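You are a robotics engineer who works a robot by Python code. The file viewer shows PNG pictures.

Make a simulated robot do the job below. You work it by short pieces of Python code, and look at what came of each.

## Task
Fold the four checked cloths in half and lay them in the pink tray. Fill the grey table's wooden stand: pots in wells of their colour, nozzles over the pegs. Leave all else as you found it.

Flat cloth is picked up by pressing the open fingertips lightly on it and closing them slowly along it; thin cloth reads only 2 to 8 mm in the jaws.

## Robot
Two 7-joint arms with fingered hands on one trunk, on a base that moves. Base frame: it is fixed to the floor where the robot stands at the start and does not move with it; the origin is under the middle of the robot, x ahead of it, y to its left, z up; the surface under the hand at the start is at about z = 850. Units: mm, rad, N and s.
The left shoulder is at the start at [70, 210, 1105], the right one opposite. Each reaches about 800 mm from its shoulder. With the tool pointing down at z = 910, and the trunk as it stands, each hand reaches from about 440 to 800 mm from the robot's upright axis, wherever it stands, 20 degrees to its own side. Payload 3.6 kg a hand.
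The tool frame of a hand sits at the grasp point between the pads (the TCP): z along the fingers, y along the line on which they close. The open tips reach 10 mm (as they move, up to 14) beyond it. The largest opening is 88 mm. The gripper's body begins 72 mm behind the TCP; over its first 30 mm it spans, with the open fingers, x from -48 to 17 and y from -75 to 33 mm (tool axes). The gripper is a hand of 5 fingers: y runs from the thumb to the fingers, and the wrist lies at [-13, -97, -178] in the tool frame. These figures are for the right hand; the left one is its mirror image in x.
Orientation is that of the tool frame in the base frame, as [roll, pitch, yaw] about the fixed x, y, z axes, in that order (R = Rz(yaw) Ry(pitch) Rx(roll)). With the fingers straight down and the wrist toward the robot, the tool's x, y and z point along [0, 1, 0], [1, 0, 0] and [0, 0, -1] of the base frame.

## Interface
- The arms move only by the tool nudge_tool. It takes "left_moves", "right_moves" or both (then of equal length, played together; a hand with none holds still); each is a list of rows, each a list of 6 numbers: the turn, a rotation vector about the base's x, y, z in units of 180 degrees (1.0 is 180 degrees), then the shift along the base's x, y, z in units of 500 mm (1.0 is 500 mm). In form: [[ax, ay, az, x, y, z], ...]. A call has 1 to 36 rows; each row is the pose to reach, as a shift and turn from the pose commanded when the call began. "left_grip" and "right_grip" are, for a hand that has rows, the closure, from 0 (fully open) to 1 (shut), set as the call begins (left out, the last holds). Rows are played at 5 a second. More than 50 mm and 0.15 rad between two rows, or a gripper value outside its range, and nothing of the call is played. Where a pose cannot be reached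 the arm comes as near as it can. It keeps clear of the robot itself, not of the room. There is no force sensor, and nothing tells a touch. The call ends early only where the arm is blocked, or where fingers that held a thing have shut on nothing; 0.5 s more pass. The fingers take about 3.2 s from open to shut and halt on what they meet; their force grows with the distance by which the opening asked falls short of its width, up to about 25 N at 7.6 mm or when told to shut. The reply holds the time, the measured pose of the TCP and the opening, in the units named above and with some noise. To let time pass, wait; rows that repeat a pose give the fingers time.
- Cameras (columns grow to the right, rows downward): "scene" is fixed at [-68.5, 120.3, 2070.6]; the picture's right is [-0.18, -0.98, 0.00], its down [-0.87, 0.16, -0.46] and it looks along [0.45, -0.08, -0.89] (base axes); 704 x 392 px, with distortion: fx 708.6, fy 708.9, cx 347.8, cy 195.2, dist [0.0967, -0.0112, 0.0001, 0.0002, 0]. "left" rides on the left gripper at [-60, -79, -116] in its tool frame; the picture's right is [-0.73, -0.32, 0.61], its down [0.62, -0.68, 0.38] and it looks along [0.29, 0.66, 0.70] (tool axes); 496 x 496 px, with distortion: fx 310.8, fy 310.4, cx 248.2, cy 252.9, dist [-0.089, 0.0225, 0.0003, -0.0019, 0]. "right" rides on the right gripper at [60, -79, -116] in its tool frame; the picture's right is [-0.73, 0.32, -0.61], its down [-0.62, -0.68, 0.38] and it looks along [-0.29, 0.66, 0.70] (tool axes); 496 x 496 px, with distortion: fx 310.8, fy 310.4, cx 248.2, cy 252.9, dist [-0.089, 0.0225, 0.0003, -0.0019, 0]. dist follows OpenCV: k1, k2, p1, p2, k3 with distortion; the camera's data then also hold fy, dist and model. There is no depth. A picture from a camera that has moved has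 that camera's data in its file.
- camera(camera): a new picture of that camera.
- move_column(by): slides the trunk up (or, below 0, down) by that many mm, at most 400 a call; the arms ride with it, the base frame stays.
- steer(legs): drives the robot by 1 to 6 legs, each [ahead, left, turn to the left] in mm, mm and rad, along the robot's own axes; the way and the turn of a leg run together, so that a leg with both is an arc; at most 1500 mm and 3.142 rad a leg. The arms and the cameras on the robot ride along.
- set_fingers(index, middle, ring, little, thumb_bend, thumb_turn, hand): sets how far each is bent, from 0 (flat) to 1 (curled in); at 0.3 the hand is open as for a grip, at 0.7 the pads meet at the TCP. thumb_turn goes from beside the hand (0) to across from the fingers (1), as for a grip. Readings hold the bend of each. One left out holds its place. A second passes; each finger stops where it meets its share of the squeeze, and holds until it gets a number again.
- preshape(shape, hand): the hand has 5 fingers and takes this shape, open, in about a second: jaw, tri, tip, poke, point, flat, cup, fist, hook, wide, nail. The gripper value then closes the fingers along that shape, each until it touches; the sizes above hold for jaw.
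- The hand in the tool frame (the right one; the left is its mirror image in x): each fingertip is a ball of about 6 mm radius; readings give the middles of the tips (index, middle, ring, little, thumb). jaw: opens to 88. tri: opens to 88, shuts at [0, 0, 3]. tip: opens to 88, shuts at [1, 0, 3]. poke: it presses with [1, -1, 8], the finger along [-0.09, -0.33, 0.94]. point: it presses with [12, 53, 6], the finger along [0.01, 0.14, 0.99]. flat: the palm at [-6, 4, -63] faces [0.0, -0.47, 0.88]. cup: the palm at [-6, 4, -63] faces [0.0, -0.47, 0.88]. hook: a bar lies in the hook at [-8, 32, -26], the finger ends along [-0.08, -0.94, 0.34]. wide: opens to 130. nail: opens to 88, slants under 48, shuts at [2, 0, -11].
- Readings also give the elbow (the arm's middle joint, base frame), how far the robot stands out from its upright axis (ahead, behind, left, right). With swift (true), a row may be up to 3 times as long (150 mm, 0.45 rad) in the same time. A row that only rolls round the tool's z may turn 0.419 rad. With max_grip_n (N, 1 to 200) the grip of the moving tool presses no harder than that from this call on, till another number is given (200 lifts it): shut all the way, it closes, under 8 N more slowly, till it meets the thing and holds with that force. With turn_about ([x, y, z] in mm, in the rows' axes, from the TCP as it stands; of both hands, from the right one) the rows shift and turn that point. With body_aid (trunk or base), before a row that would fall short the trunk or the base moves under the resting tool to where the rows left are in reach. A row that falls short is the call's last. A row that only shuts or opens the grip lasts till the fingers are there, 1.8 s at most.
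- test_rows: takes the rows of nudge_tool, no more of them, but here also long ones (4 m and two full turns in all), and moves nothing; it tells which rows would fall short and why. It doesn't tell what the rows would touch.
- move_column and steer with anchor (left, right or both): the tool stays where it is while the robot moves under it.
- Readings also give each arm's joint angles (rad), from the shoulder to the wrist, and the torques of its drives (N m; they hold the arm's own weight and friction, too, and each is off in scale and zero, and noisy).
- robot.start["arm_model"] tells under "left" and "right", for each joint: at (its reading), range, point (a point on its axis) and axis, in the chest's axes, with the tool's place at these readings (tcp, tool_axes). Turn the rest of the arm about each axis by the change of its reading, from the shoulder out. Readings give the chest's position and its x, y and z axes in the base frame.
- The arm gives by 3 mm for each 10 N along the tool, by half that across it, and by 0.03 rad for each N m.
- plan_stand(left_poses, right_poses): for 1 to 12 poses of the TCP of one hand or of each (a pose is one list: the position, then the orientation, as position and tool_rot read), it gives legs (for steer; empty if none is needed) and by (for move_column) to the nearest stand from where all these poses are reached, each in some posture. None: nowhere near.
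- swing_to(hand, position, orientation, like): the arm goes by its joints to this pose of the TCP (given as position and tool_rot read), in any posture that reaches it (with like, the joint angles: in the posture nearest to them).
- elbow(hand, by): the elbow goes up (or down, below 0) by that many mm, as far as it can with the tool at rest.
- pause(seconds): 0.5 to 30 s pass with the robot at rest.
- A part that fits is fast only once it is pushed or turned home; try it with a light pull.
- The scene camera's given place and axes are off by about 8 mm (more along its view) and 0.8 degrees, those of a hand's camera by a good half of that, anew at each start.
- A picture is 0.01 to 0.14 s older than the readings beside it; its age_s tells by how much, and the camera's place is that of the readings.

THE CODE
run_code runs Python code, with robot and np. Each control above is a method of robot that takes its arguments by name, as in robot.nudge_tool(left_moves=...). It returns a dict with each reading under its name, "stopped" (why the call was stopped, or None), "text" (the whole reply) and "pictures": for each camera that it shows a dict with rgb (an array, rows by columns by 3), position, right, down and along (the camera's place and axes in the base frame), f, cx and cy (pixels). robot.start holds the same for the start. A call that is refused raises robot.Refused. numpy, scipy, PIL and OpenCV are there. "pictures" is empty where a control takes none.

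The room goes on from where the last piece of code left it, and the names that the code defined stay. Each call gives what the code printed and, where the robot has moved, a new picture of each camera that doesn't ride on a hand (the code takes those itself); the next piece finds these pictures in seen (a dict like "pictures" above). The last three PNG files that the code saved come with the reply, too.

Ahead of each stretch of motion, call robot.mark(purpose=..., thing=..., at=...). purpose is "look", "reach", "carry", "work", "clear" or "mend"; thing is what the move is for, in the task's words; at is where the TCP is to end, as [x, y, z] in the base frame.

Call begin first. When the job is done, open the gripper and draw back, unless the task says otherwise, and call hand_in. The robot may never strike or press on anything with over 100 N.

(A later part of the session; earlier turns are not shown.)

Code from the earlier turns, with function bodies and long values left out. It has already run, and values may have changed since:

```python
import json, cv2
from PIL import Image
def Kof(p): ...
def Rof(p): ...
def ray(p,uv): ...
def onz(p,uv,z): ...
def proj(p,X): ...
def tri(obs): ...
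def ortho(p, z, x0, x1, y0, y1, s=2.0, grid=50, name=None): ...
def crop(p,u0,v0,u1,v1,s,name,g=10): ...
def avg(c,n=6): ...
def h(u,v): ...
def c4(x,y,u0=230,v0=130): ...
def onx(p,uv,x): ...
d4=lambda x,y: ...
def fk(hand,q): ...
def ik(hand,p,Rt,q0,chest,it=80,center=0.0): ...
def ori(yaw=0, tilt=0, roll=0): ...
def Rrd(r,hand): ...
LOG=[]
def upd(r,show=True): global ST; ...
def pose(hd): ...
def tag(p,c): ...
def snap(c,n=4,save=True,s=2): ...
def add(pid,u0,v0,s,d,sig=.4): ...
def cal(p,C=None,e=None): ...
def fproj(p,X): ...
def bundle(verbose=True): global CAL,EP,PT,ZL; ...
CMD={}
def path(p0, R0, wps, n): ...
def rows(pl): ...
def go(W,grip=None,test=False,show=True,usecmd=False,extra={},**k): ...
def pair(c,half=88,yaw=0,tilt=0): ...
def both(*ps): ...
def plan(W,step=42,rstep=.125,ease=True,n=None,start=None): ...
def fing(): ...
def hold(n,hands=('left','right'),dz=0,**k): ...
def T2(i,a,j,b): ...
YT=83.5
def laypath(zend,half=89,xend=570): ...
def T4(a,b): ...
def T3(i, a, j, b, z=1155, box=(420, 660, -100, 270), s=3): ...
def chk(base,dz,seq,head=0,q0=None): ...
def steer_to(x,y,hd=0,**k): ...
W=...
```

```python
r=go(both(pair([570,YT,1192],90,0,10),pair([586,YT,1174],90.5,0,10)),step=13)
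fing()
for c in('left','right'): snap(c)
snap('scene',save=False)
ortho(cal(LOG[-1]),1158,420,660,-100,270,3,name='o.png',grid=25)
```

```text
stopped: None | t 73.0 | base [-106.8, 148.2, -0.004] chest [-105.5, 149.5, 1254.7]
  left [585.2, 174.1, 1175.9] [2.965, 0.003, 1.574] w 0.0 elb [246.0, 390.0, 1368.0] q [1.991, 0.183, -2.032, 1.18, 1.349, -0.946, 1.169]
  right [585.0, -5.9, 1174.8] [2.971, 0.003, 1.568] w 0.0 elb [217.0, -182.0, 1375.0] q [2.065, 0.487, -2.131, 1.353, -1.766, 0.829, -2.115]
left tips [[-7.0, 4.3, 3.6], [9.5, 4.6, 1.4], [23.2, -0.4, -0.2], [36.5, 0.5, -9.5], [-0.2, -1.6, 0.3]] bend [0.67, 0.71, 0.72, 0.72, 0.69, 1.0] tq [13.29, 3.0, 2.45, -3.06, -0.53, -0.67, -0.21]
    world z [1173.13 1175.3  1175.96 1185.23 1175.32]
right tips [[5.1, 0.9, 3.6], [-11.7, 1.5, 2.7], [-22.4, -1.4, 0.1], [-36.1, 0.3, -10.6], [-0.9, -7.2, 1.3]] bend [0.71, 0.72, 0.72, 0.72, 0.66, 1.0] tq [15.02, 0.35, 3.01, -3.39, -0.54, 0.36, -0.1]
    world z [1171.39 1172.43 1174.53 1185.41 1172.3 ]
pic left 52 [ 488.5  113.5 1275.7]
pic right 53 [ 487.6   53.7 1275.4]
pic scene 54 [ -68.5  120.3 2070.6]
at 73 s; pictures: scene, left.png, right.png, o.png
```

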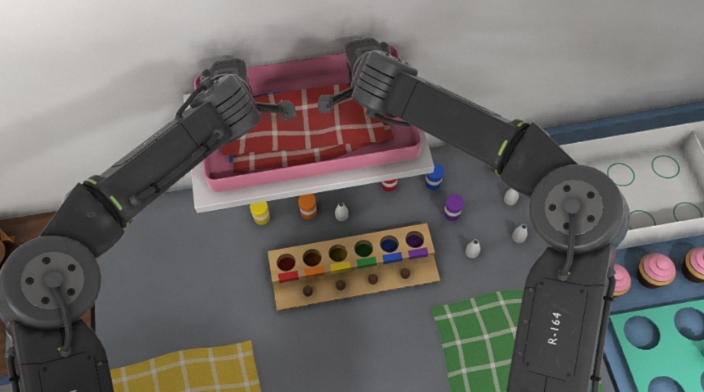

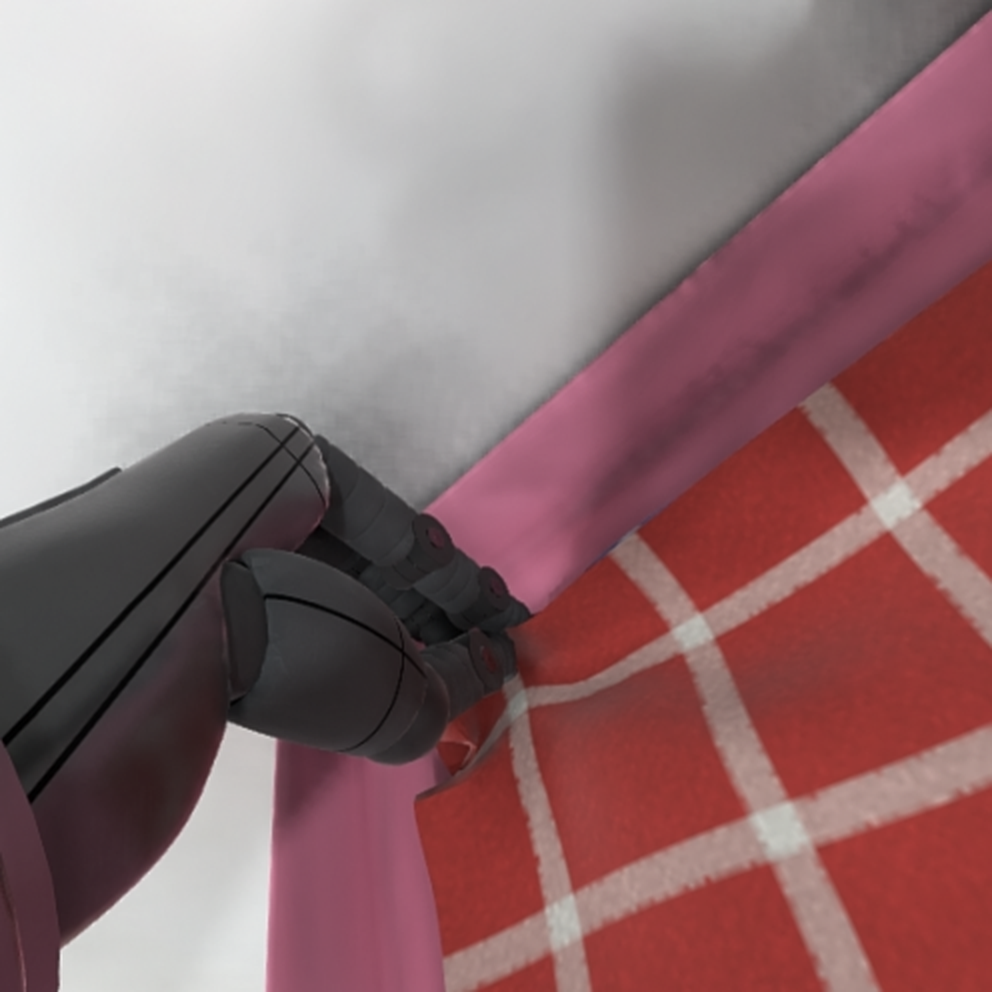

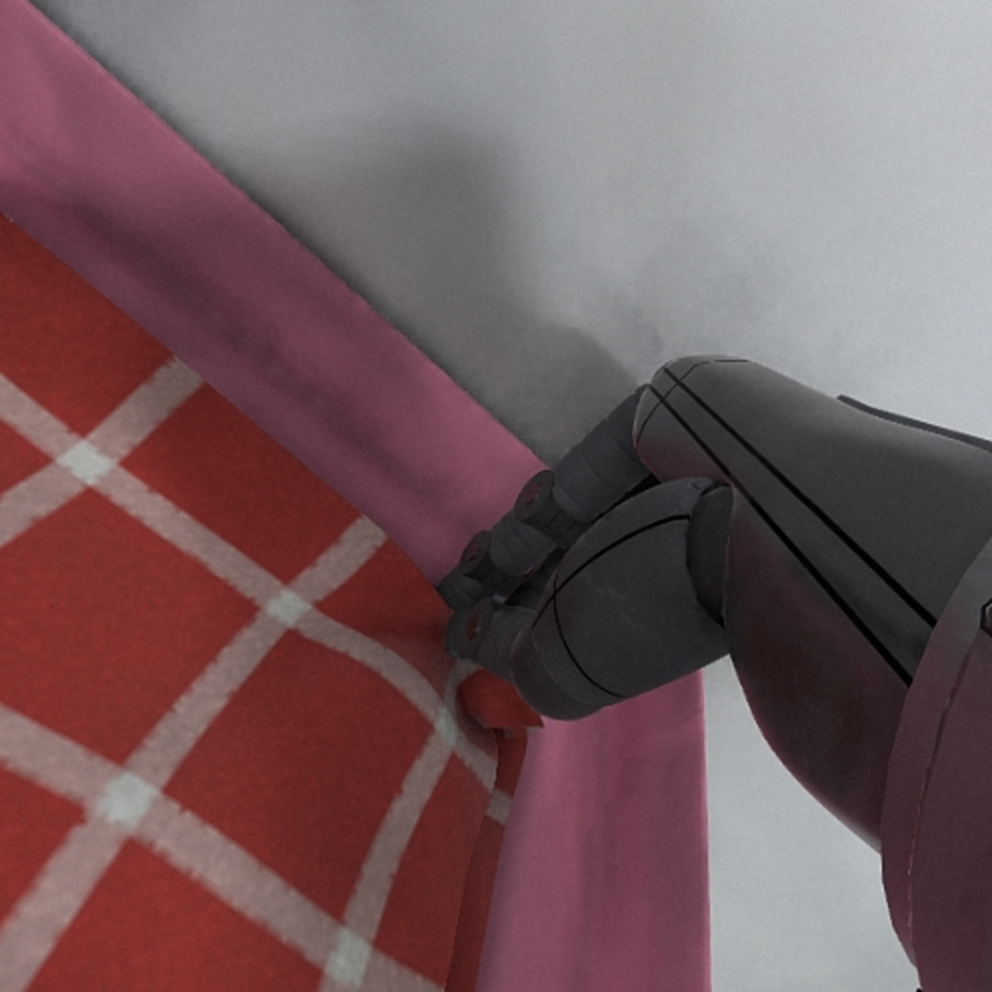

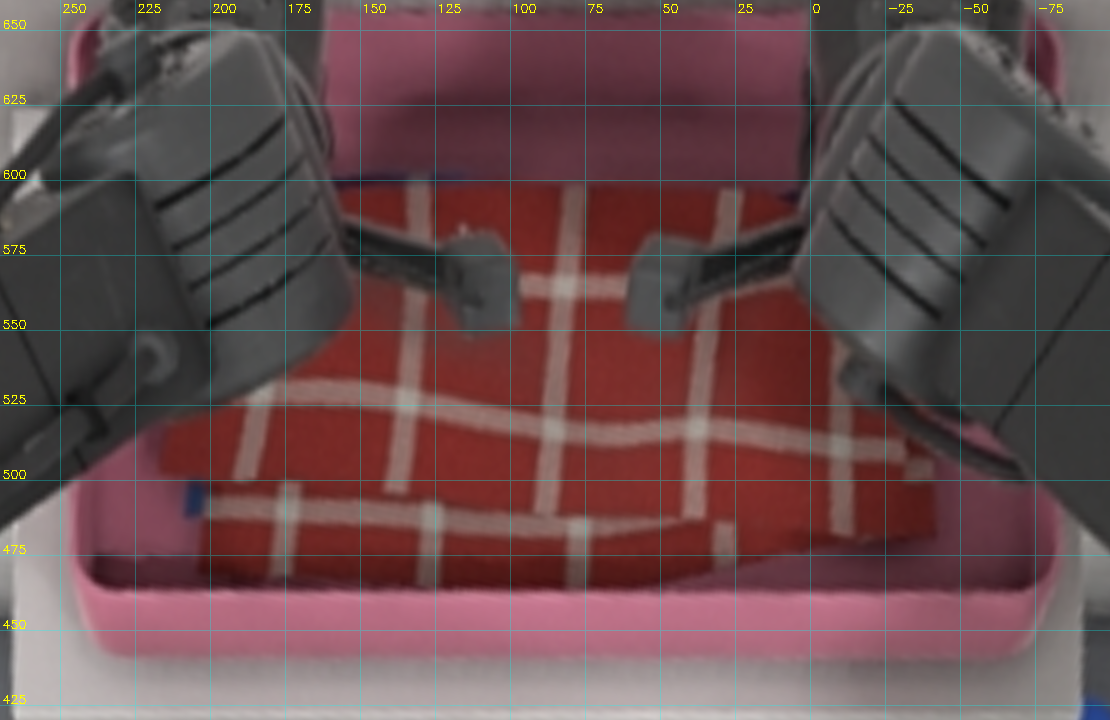

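```python
robot.mark(purpose='clear',thing='red checked cloth',at=[578,174,1174])
O=ori(0,10)
W={'left':[([578,172,1173],O)],'right':[([586,-7,1176],O)]}
r=go(W,n=6,grip={'left':.6,'right':.72},usecmd=True)
fing()
for c in('left','right'): snap(c)
snap('scene',save=False)
ortho(cal(LOG[-1]),1158,420,660,-100,270,3,name='o.png',grid=25)
```

```text
stopped: None | t 75.9 | base [-106.8, 148.2, -0.004] chest [-104.5, 149.8, 1254.6]
  left [578.1, 173.4, 1172.8] [2.967, 0.003, 1.574] w 35.0 elb [245.0, 395.0, 1370.0] q [2.002, 0.195, -2.035, 1.23, 1.332, -0.955, 1.208]
  right [585.7, -4.9, 1175.2] [2.971, -0.003, 1.568] w 26.4 elb [217.0, -183.0, 1375.0] q [2.065, 0.49, -2.128, 1.354, -1.763, 0.829, -2.114]
left tips [[-4.7, 23.7, 3.5], [8.7, 24.1, 2.7], [22.7, 24.2, 0.2], [34.9, 25.9, -10.7], [-0.4, -23.8, 2.5]] bend [0.53, 0.54, 0.54, 0.54, 0.54, 1.0] tq [13.85, 0.34, 5.53, -2.14, -0.39, 0.31, -0.14]
    world z [1173.48 1174.3  1176.74 1187.73 1166.21]
right tips [[5.0, 17.6, 3.4], [-9.1, 18.1, 3.1], [-22.6, 18.3, -0.4], [-35.8, 20.0, -9.5], [0.1, -18.5, 2.8]] bend [0.59, 0.59, 0.59, 0.59, 0.58, 1.0] tq [17.47, -0.27, 5.22, -2.4, -0.36, -0.19, 0.06]
    world z [1174.85 1175.19 1178.63 1187.85 1169.3 ]
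pic left 55 [ 481.4  112.7 1272.9]
pic right 56 [ 488.2   54.3 1276.5]
pic scene 57 [ -68.5  120.3 2070.6]
at 76 s; pictures: scene, left.png, right.png, o.png
```

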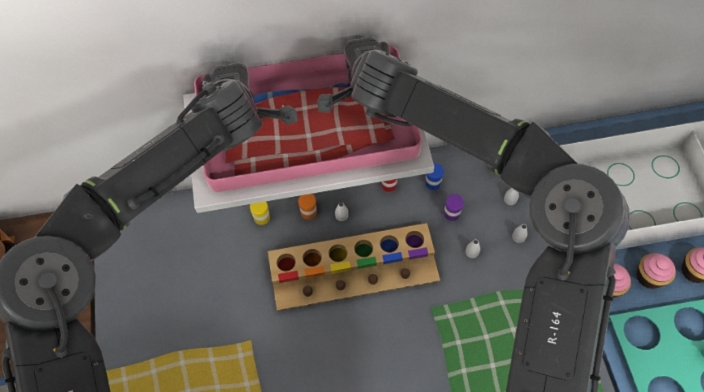

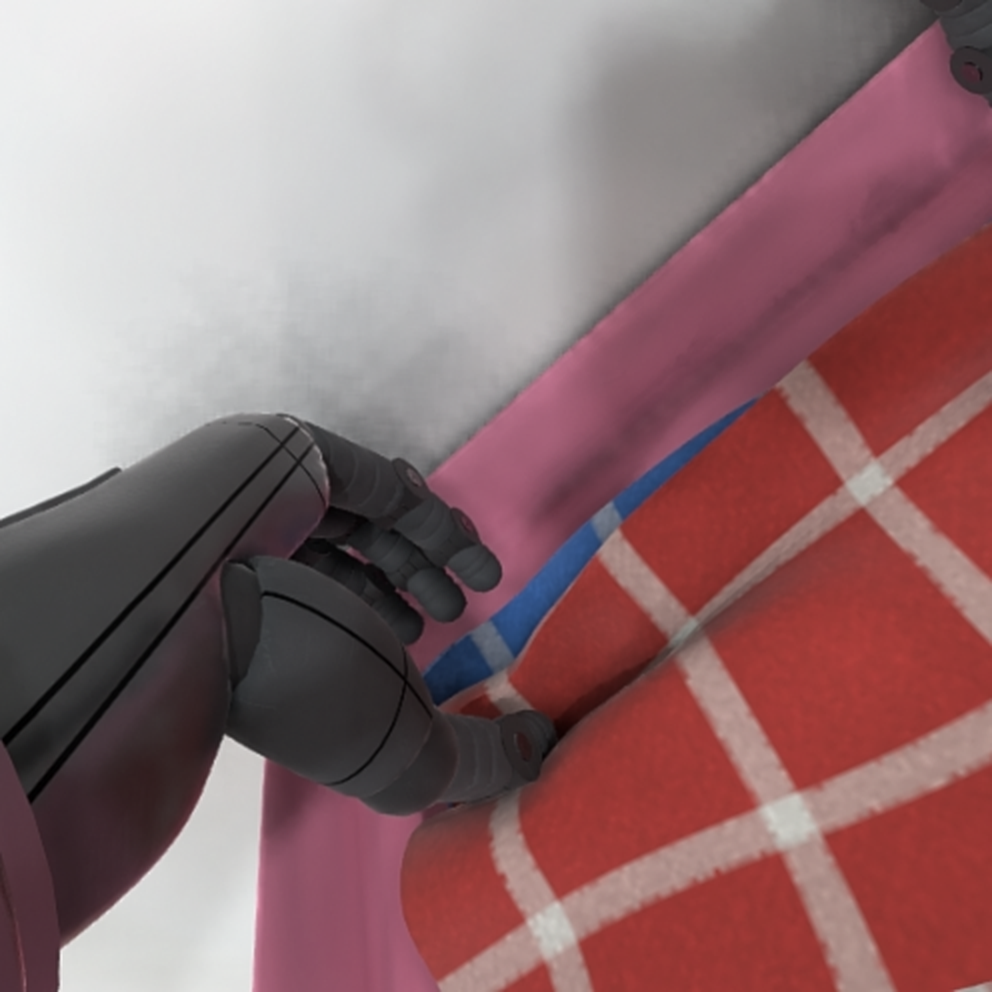

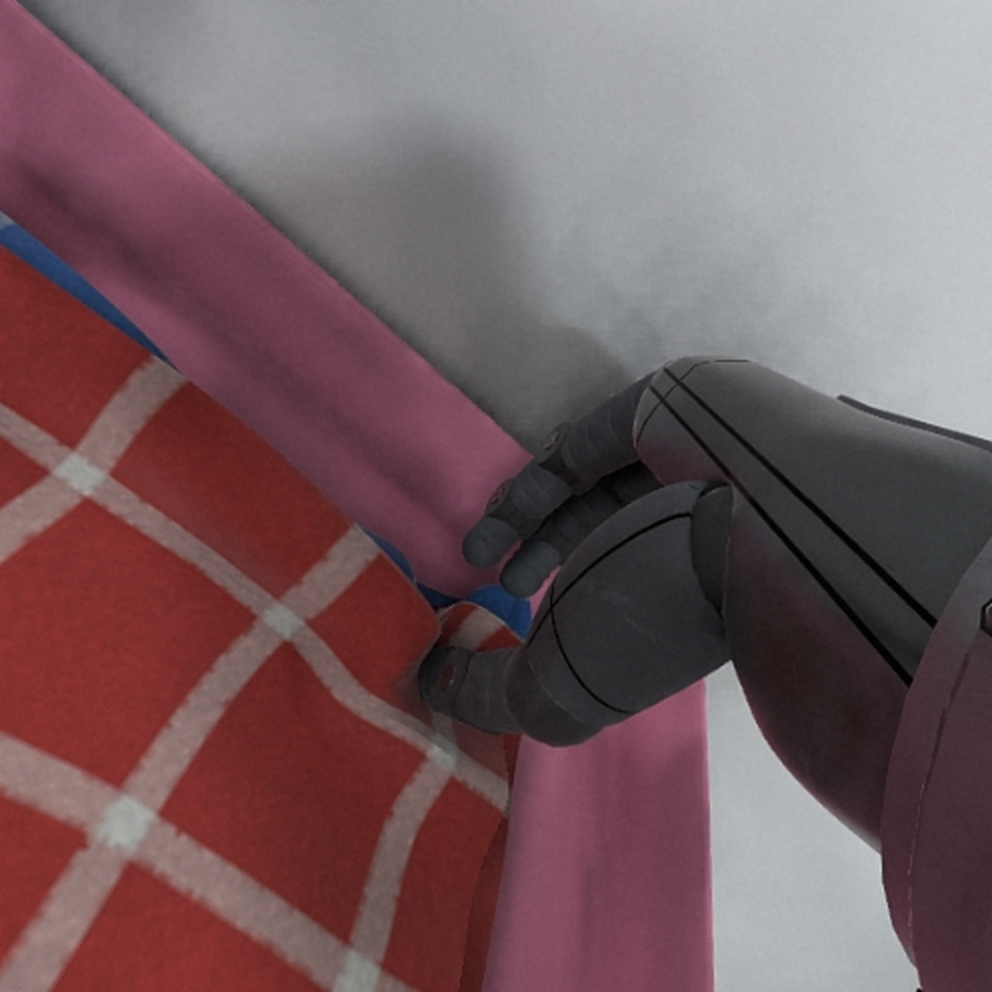

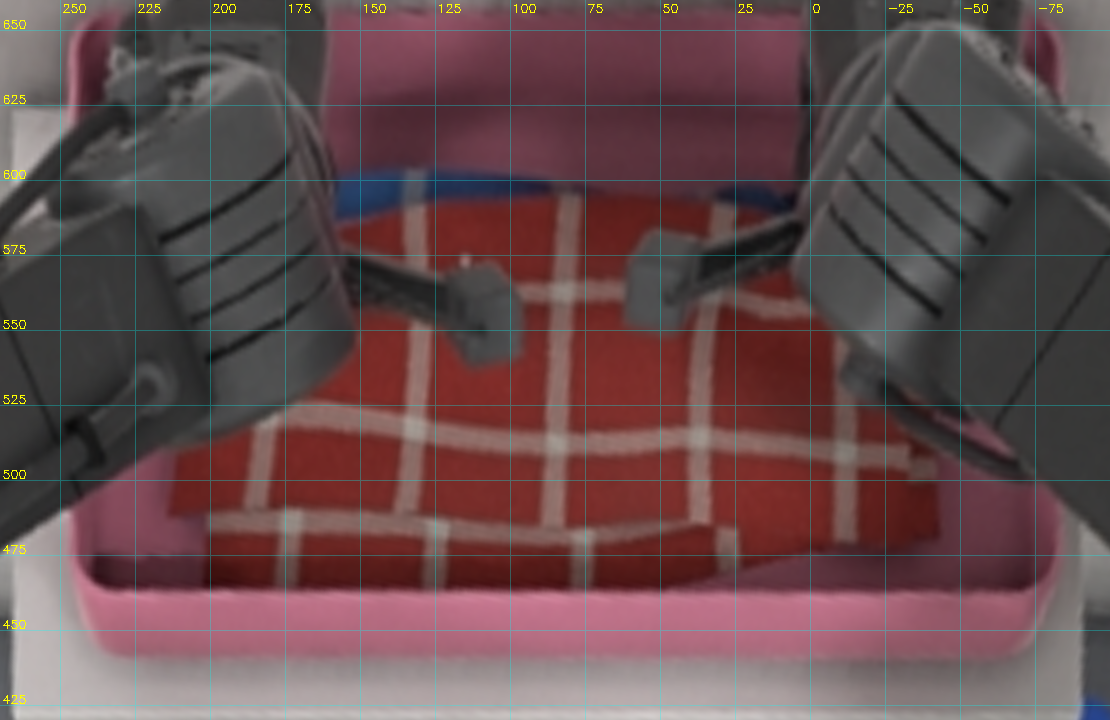

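```python
robot.mark(purpose='clear',thing='red checked cloth',at=[480,178,1245])
W={'left':[([582,174,1198],O),([545,176,1228],O),([480,180,1245],O)],'right':[([587,-7,1200],O),([548,-9,1228],O),([480,-13,1245],O)]}
r=go(W,step=24,usecmd=True)
def trayview(z=1160):
    for c in('left','right'): snap(c,save=False)
    ortho(cal(LOG[-2]),z,420,660,-100,270,3,grid=25,name='c.png');ortho(cal(LOG[-1]),z,420,660,-100,270,3,grid=25,name='d.png')
    Image.fromarray(np.hstack([cv2.resize(LOG[-2]['rgb'][60:460,170:],None,fx=2,fy=2,interpolation=cv2.INTER_CUBIC),cv2.resize(LOG[-1]['rgb'][60:460,:326],None,fx=2,fy=2,interpolation=cv2.INTER_CUBIC)])).save('o.png')
trayview()
```

```text
stopped: None | t 78.8 | base [-106.8, 148.2, -0.004] chest [-105.2, 149.6, 1253.7]
  left [479.5, 182.3, 1244.2] [2.967, 0.003, 1.574] w 35.8 elb [198.0, 445.0, 1432.0] q [2.257, 0.365, -1.986, 1.658, 1.386, -1.124, 1.367]
  right [479.0, -11.2, 1244.3] [2.971, -0.005, 1.568] w 26.4 elb [150.0, -238.0, 1420.0] q [2.349, 0.696, -2.115, 1.799, -1.751, 1.025, -1.976]
pic left 58 [ 382.5  121.9 1344.3]
pic right 59 [ 381.5   47.9 1345.5]
at 79 s; pictures: scene, c.png, d.png, o.png
```

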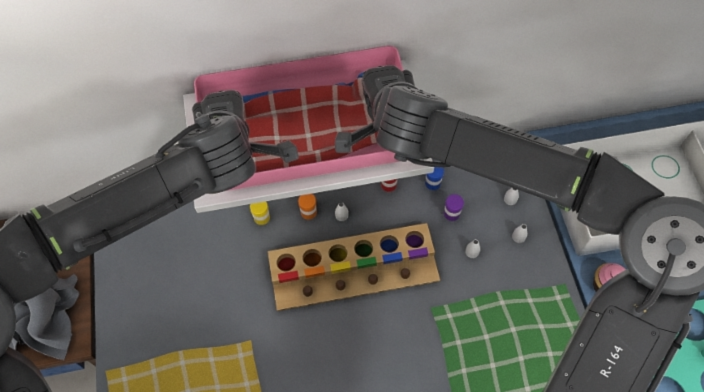

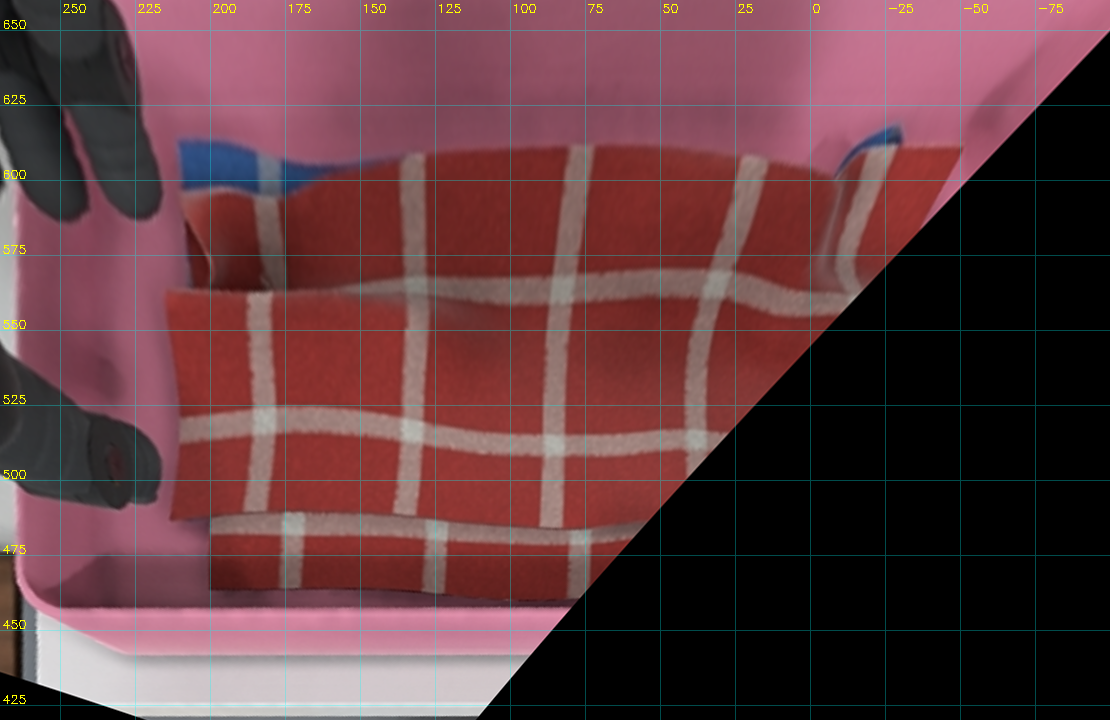

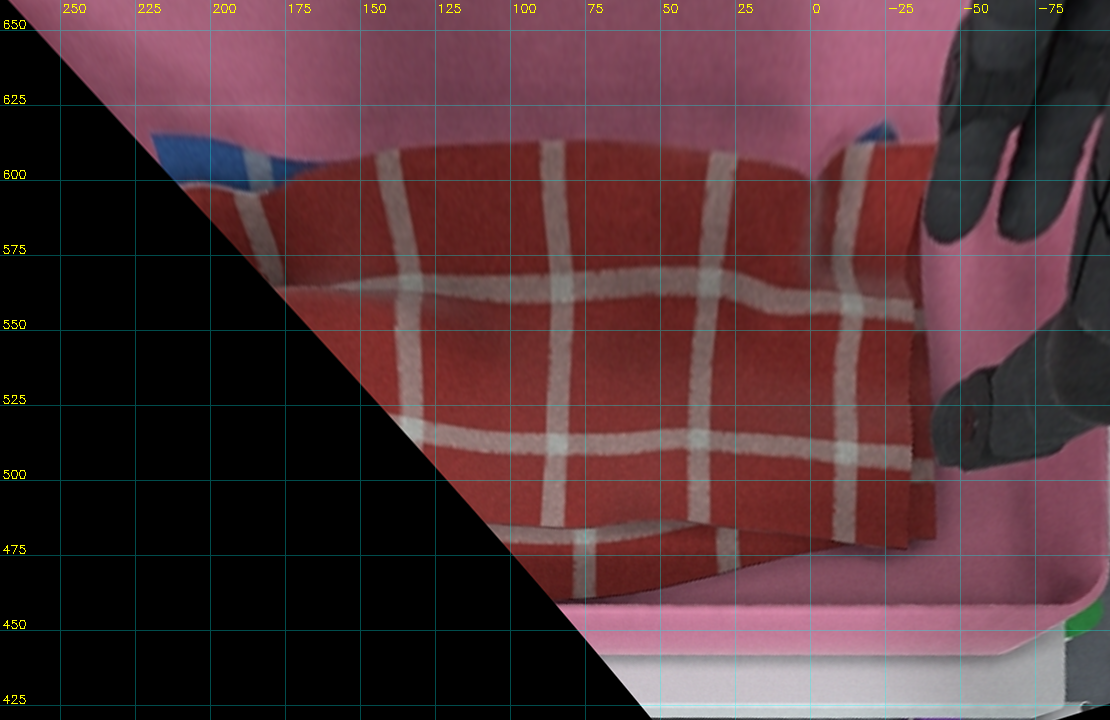

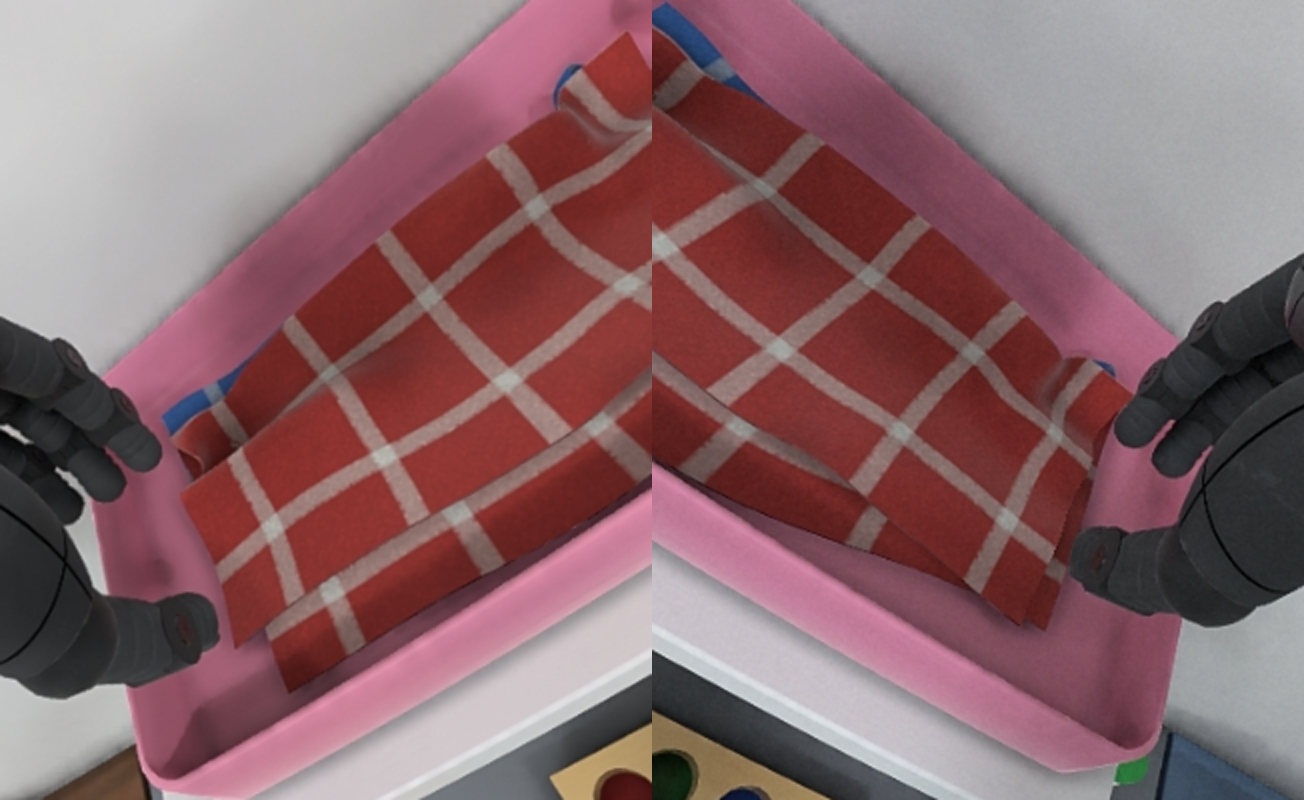

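```python
robot.mark(purpose='mend',thing='red checked cloth',at=[500,163,1167])
O4=ori(0,4)
r=go({'left':[([518,172,1205],O4),([522,170,1182],O4),([522,170,1167],O4)]},step=16,grip={'left':.88})
fing()
r=go({'left':[([510,165,1167],O4)]},step=5,usecmd=True)
snap('left',save=False);ortho(cal(LOG[-1]),1160,420,660,-100,270,3,grid=25,name='c.png')
```

```text
stopped: None | t 81.0 | base [-106.8, 148.2, -0.004] chest [-105.9, 149.3, 1253.9]
  left [521.3, 170.2, 1168.6] [3.073, -0.002, 1.569] w 10.1 elb [234.0, 413.0, 1387.0] q [2.066, 0.258, -2.023, 1.431, 1.403, -1.045, 1.265]
  right [478.3, -11.5, 1244.4] [2.969, -0.005, 1.568] w 26.4 elb [150.0, -238.0, 1420.0] q [2.349, 0.696, -2.115, 1.799, -1.751, 1.025, -1.976]
left tips [[-5.1, 10.7, 3.0], [9.2, 11.5, 2.6], [22.7, 12.0, 0.7], [36.8, 13.4, -9.9], [0.3, -11.1, 1.8]] bend [0.65, 0.65, 0.65, 0.65, 0.66, 1.0] tq [11.57, 0.12, 4.22, -1.93, -0.18, 0.09, -0.1]
    world z [1166.33 1166.81 1168.77 1179.47 1166.04]
right tips [[5.0, 17.6, 3.4], [-9.1, 18.1, 3.1], [-22.6, 18.3, -0.4], [-35.8, 20.0, -9.5], [0.1, -18.5, 2.8]] bend [0.59, 0.59, 0.59, 0.59, 0.58, 1.0] tq [12.63, -2.36, 5.57, -3.18, -0.34, -0.22, 0.02]
    world z [1244.1  1244.41 1247.82 1257.01 1238.47]
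stopped: None | t 82.3 | base [-106.8, 148.2, -0.004] chest [-105.1, 149.7, 1253.9]
  left [510.7, 165.9, 1168.3] [3.07, -0.003, 1.568] w 9.6 elb [232.0, 415.0, 1391.0] q [2.08, 0.264, -2.019, 1.484, 1.388, -1.061, 1.311]
  right [478.9, -11.1, 1244.3] [2.971, -0.005, 1.568] w 26.4 elb [150.0, -238.0, 1420.0] q [2.349, 0.696, -2.115, 1.799, -1.751, 1.025, -1.976]
pic left 60 [ 424.6  105.2 1277.6]
at 82 s; pictures: scene, c.png
```

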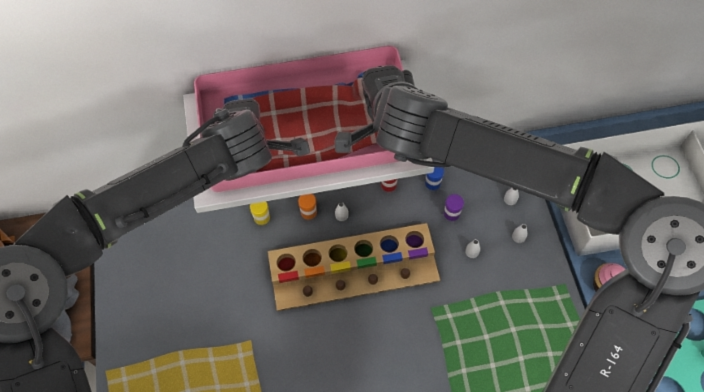

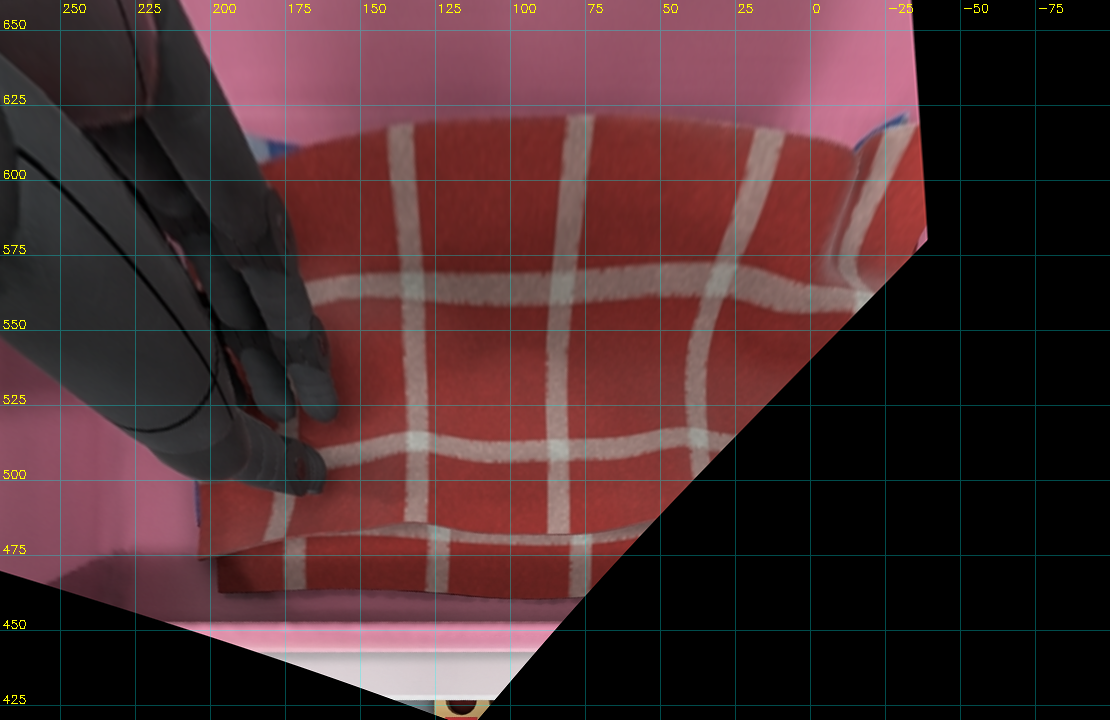

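```python
r=go({'left':[([501,165,1167],O4)]},step=6,usecmd=True,show=False)
robot.mark(purpose='clear',thing='red checked cloth',at=[400,178,1245])
CMD['right']=pose('right')
W={'left':[([502,166,1200],O4),([470,174,1238],ori(0,8)),([400,180,1245],ori(0,10))],'right':[([470,-11,1245],O),([445,-11,1245],O),([400,-12,1245],O)]}
r=go(W,step=28,usecmd=True)
trayview()
```

```text
stopped: None | t 85.9 | base [-106.8, 148.2, -0.004] chest [-105.9, 149.4, 1254.0]
  left [399.8, 180.4, 1245.6] [2.967, 0.002, 1.569] w 9.8 elb [172.0, 466.0, 1453.0] q [2.365, 0.438, -1.95, 1.96, 1.389, -1.216, 1.56]
  right [399.9, -12.0, 1244.5] [2.964, 0.003, 1.568] w 26.4 elb [111.0, -268.0, 1426.0] q [2.492, 0.82, -2.129, 2.114, -1.78, 1.126, -1.819]
pic left 61 [ 302.7  120.1 1345.6]
pic right 62 [ 301.9   48.  1344.6]
at 86 s; pictures: scene, c.png, d.png, o.png
```

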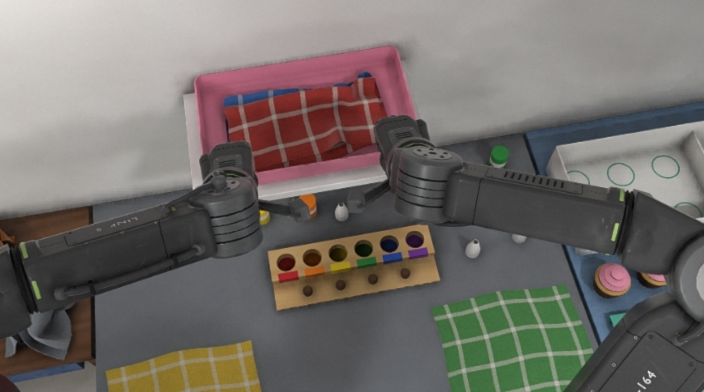

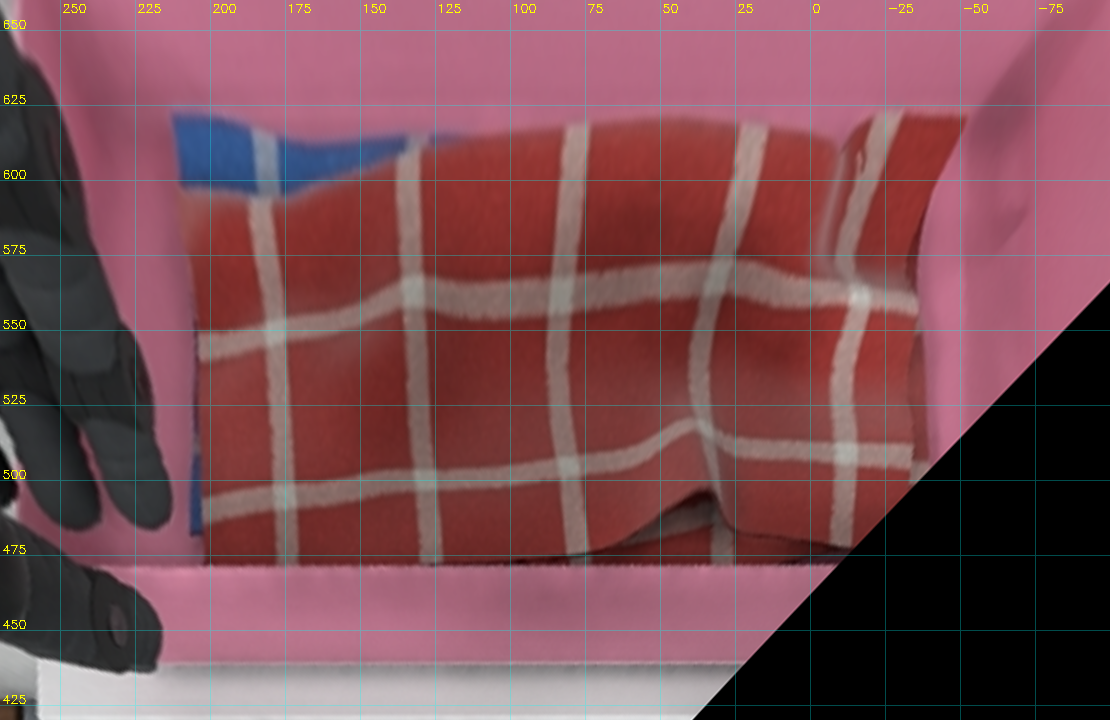

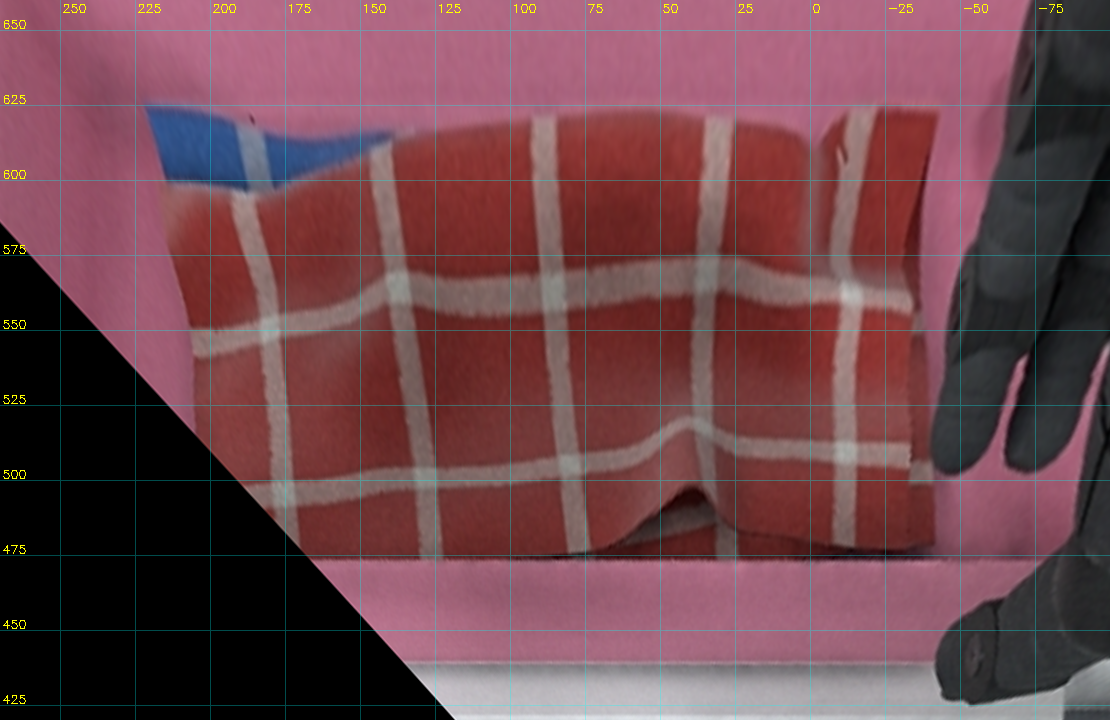

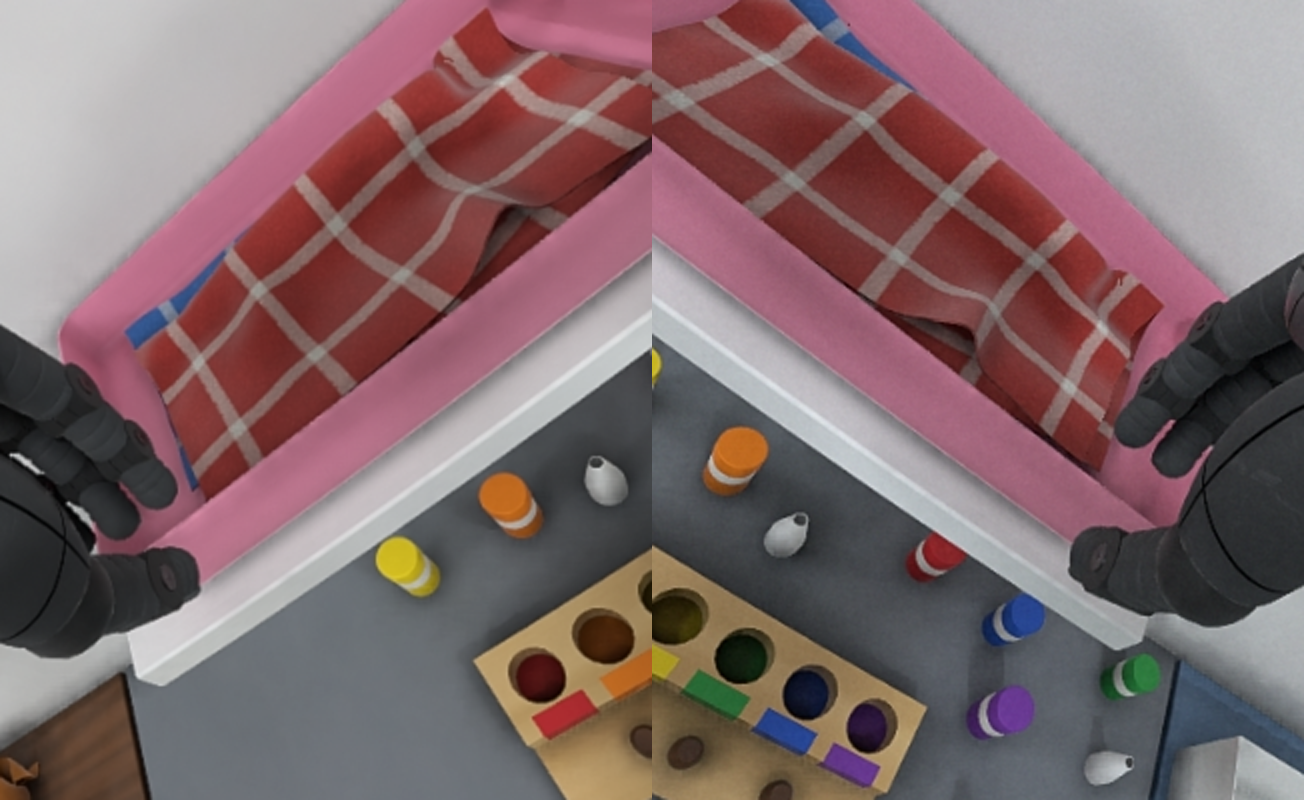

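```python
robot.mark(purpose='reach',thing='yellow checked cloth',at=[183,448,860])
r=steer_to(-322,215)
W=both(pair([180,270,1120],94,0,6),pair([160,355,960],90,0,1))
r=go(W,grip={'left':.45,'right':.45})
for c in('left','right'): snap(c,save=False)
ortho(cal(LOG[-2]),850.3,30,330,200,520,3,grid=25,name='c.png');ortho(cal(LOG[-1]),850.3,30,330,200,520,3,grid=25,name='d.png')
```

```text
stopped: None | t 88.4 | base [-324.5, 212.6, 0.003] chest [-319.4, 214.6, 1254.0]
  left [186.5, 246.5, 1244.5] [2.971, 0.002, 1.57] w 9.8 elb [-43.0, 531.0, 1453.0] q [2.363, 0.436, -1.951, 1.957, 1.391, -1.216, 1.557]
  right [187.0, 54.2, 1244.3] [2.965, 0.003, 1.57] w 26.4 elb [-103.0, -202.0, 1426.0] q [2.492, 0.819, -2.128, 2.11, -1.778, 1.126, -1.822]
stopped: None | t 91.9 | base [-324.5, 212.6, 0.003] chest [-320.1, 216.9, 1251.1]
  left [159.6, 444.7, 960.4] [3.119, 0.003, 1.569] w 47.5 elb [-84.0, 683.0, 1260.0] q [1.717, 1.065, -2.154, 2.169, 0.618, -0.974, 1.499]
  right [159.2, 265.7, 960.6] [3.121, 0.007, 1.571] w 47.3 elb [51.0, 9.0, 1299.0] q [1.78, 0.068, -2.154, 1.827, -2.224, 1.176, -1.108]
pic left 63 [  78.9  384.4 1074.2]
pic right 64 [  77.8  325.8 1074.5]
at 92 s; pictures: scene, c.png, d.png
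```

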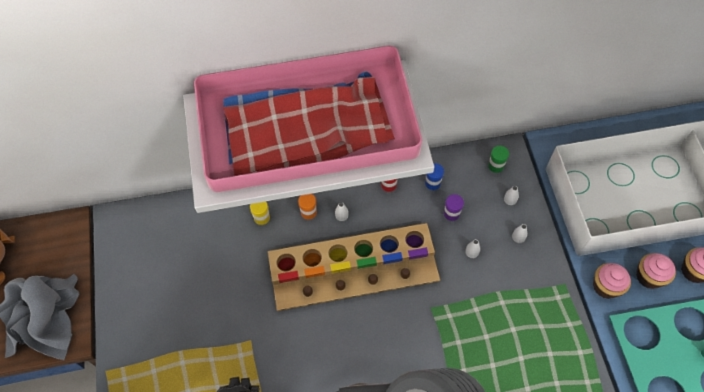

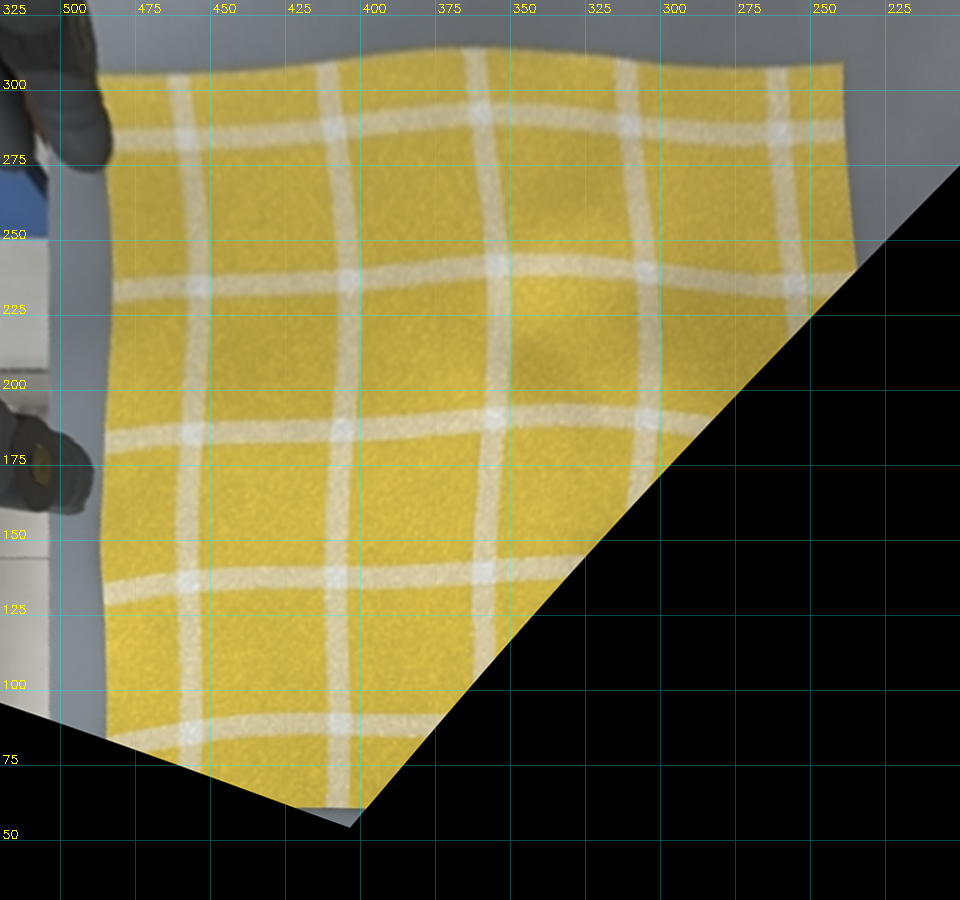

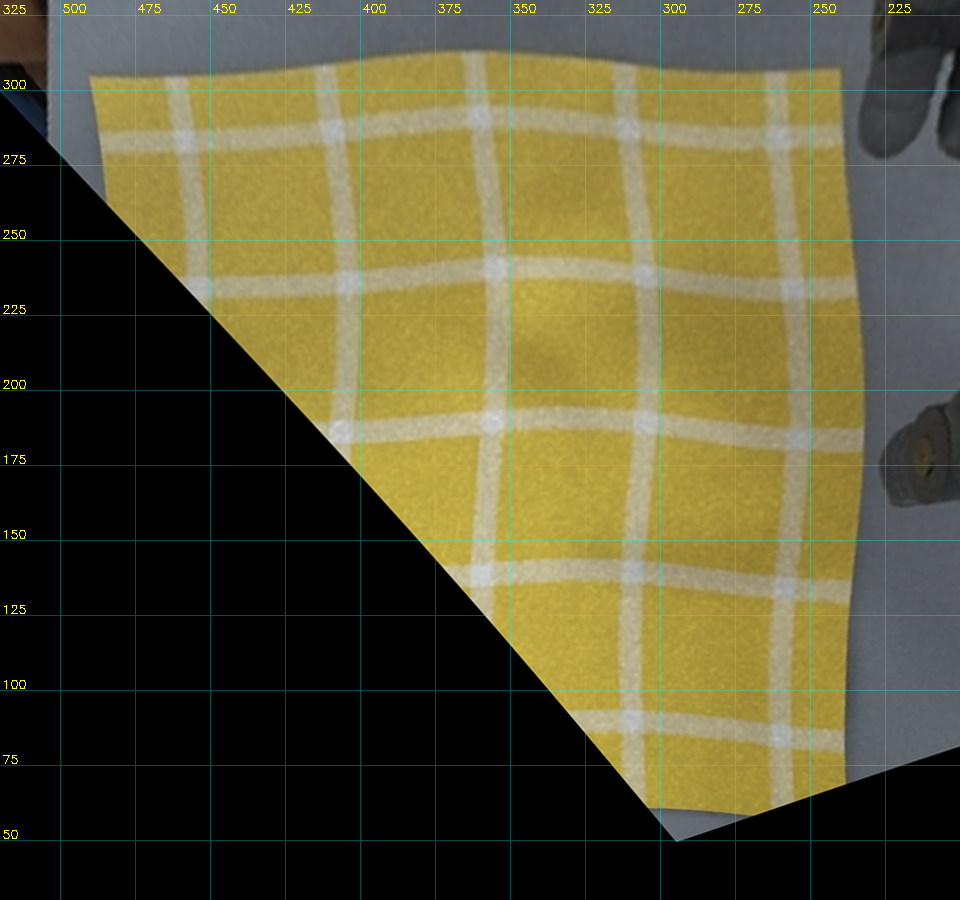

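```python
robot.mark(purpose='reach',thing='yellow checked cloth',at=[182.5,448,857.5])
r=go(both(pair([179,358,900],90,0,.7),pair([182.5,358.5,874],90,0,.7),pair([182.5,358.5,857.6],90,0,.7)),step=20,usecmd=True)
fing()
robot.mark(purpose='work',thing='yellow checked cloth',at=[182.5,448,860])
r=hold(9,dz=-.4,left_grip=1,right_grip=1)
fing()
for c in('left','right'): snap(c)
a=ortho(cal(LOG[-2]),850.3,30,330,200,520,2.2,grid=25);b=ortho(cal(LOG[-1]),850.3,30,330,200,520,2.2,grid=25)
Image.fromarray(np.hstack([a,b])).save('o.png')
```

```text
stopped: None | t 93.9 | base [-324.5, 212.6, 0.003] chest [-321.4, 216.5, 1255.5]
  left [181.5, 448.0, 860.7] [3.129, 0.004, 1.569] w 47.8 elb [-52.0, 655.0, 1213.0] q [1.438, 0.916, -2.143, 1.876, 0.4, -0.813, 1.641]
  right [181.1, 269.1, 859.9] [3.131, 0.002, 1.571] w 47.3 elb [50.0, 16.0, 1203.1] q [1.452, 0.044, -2.159, 1.534, -2.44, 1.11, -1.185]
left tips [[-4.9, 30.6, 3.8], [8.6, 29.2, 3.2], [23.8, 31.1, 0.0], [35.5, 32.7, -9.4], [1.7, -30.7, 2.9]] bend [0.48, 0.48, 0.48, 0.48, 0.48, 1.0] tq [8.3, 0.36, 3.33, 0.72, 0.04, 0.31, -0.14]
    world z [857.31 857.83 861.   870.37 857.41]
right tips [[5.1, 30.1, 3.0], [-9.1, 31.1, 2.8], [-22.8, 30.3, -0.2], [-35.0, 32.1, -9.7], [-0.3, -30.4, 2.6]] bend [0.48, 0.49, 0.48, 0.48, 0.5, 1.0] tq [12.79, -0.72, 3.68, -0.11, -0.01, 0.08, -0.01]
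    world z [857.21 857.45 860.47 870.01 856.98]
stopped: None | t 98.1 | base [-324.5, 212.6, 0.003] chest [-321.3, 215.9, 1255.3]
  left [182.2, 446.6, 861.6] [3.126, 0.007, 1.569] w 1.9 elb [-52.0, 655.0, 1213.0] q [1.438, 0.916, -2.142, 1.88, 0.396, -0.812, 1.642]
  right [181.9, 268.3, 859.7] [3.129, 0.002, 1.571] w 0.0 elb [50.0, 16.0, 1203.1] q [1.452, 0.044, -2.159, 1.534, -2.443, 1.11, -1.183]
left tips [[-5.1, 0.4, 3.1], [8.5, 5.3, 1.9], [23.6, -2.1, 0.7], [36.5, -0.3, -9.7], [0.0, -7.7, 0.3]] bend [0.71, 0.71, 0.72, 0.72, 0.64, 1.0] tq [6.36, 3.29, 1.82, -0.38, 0.16, -0.5, -0.25]
    world z [858.54 859.72 860.7  871.04 861.18]
right tips [[6.3, 1.8, 3.3], [-8.8, -2.9, 2.8], [-22.9, -2.1, -0.3], [-35.2, 0.3, -10.4], [-0.5, 1.9, 0.9]] bend [0.7, 0.72, 0.72, 0.72, 0.7, 1.0] tq [13.22, -0.47, 3.97, 0.9, -0.03, -0.1, 0.06]
    world z [856.41 856.88 860.02 870.17 858.82]
pic left 65 [102.2 386.9 976. ]
pic right 66 [101.5 327.4 974.6]
at 103 s; pictures: scene, left.png, right.png, o.png
```

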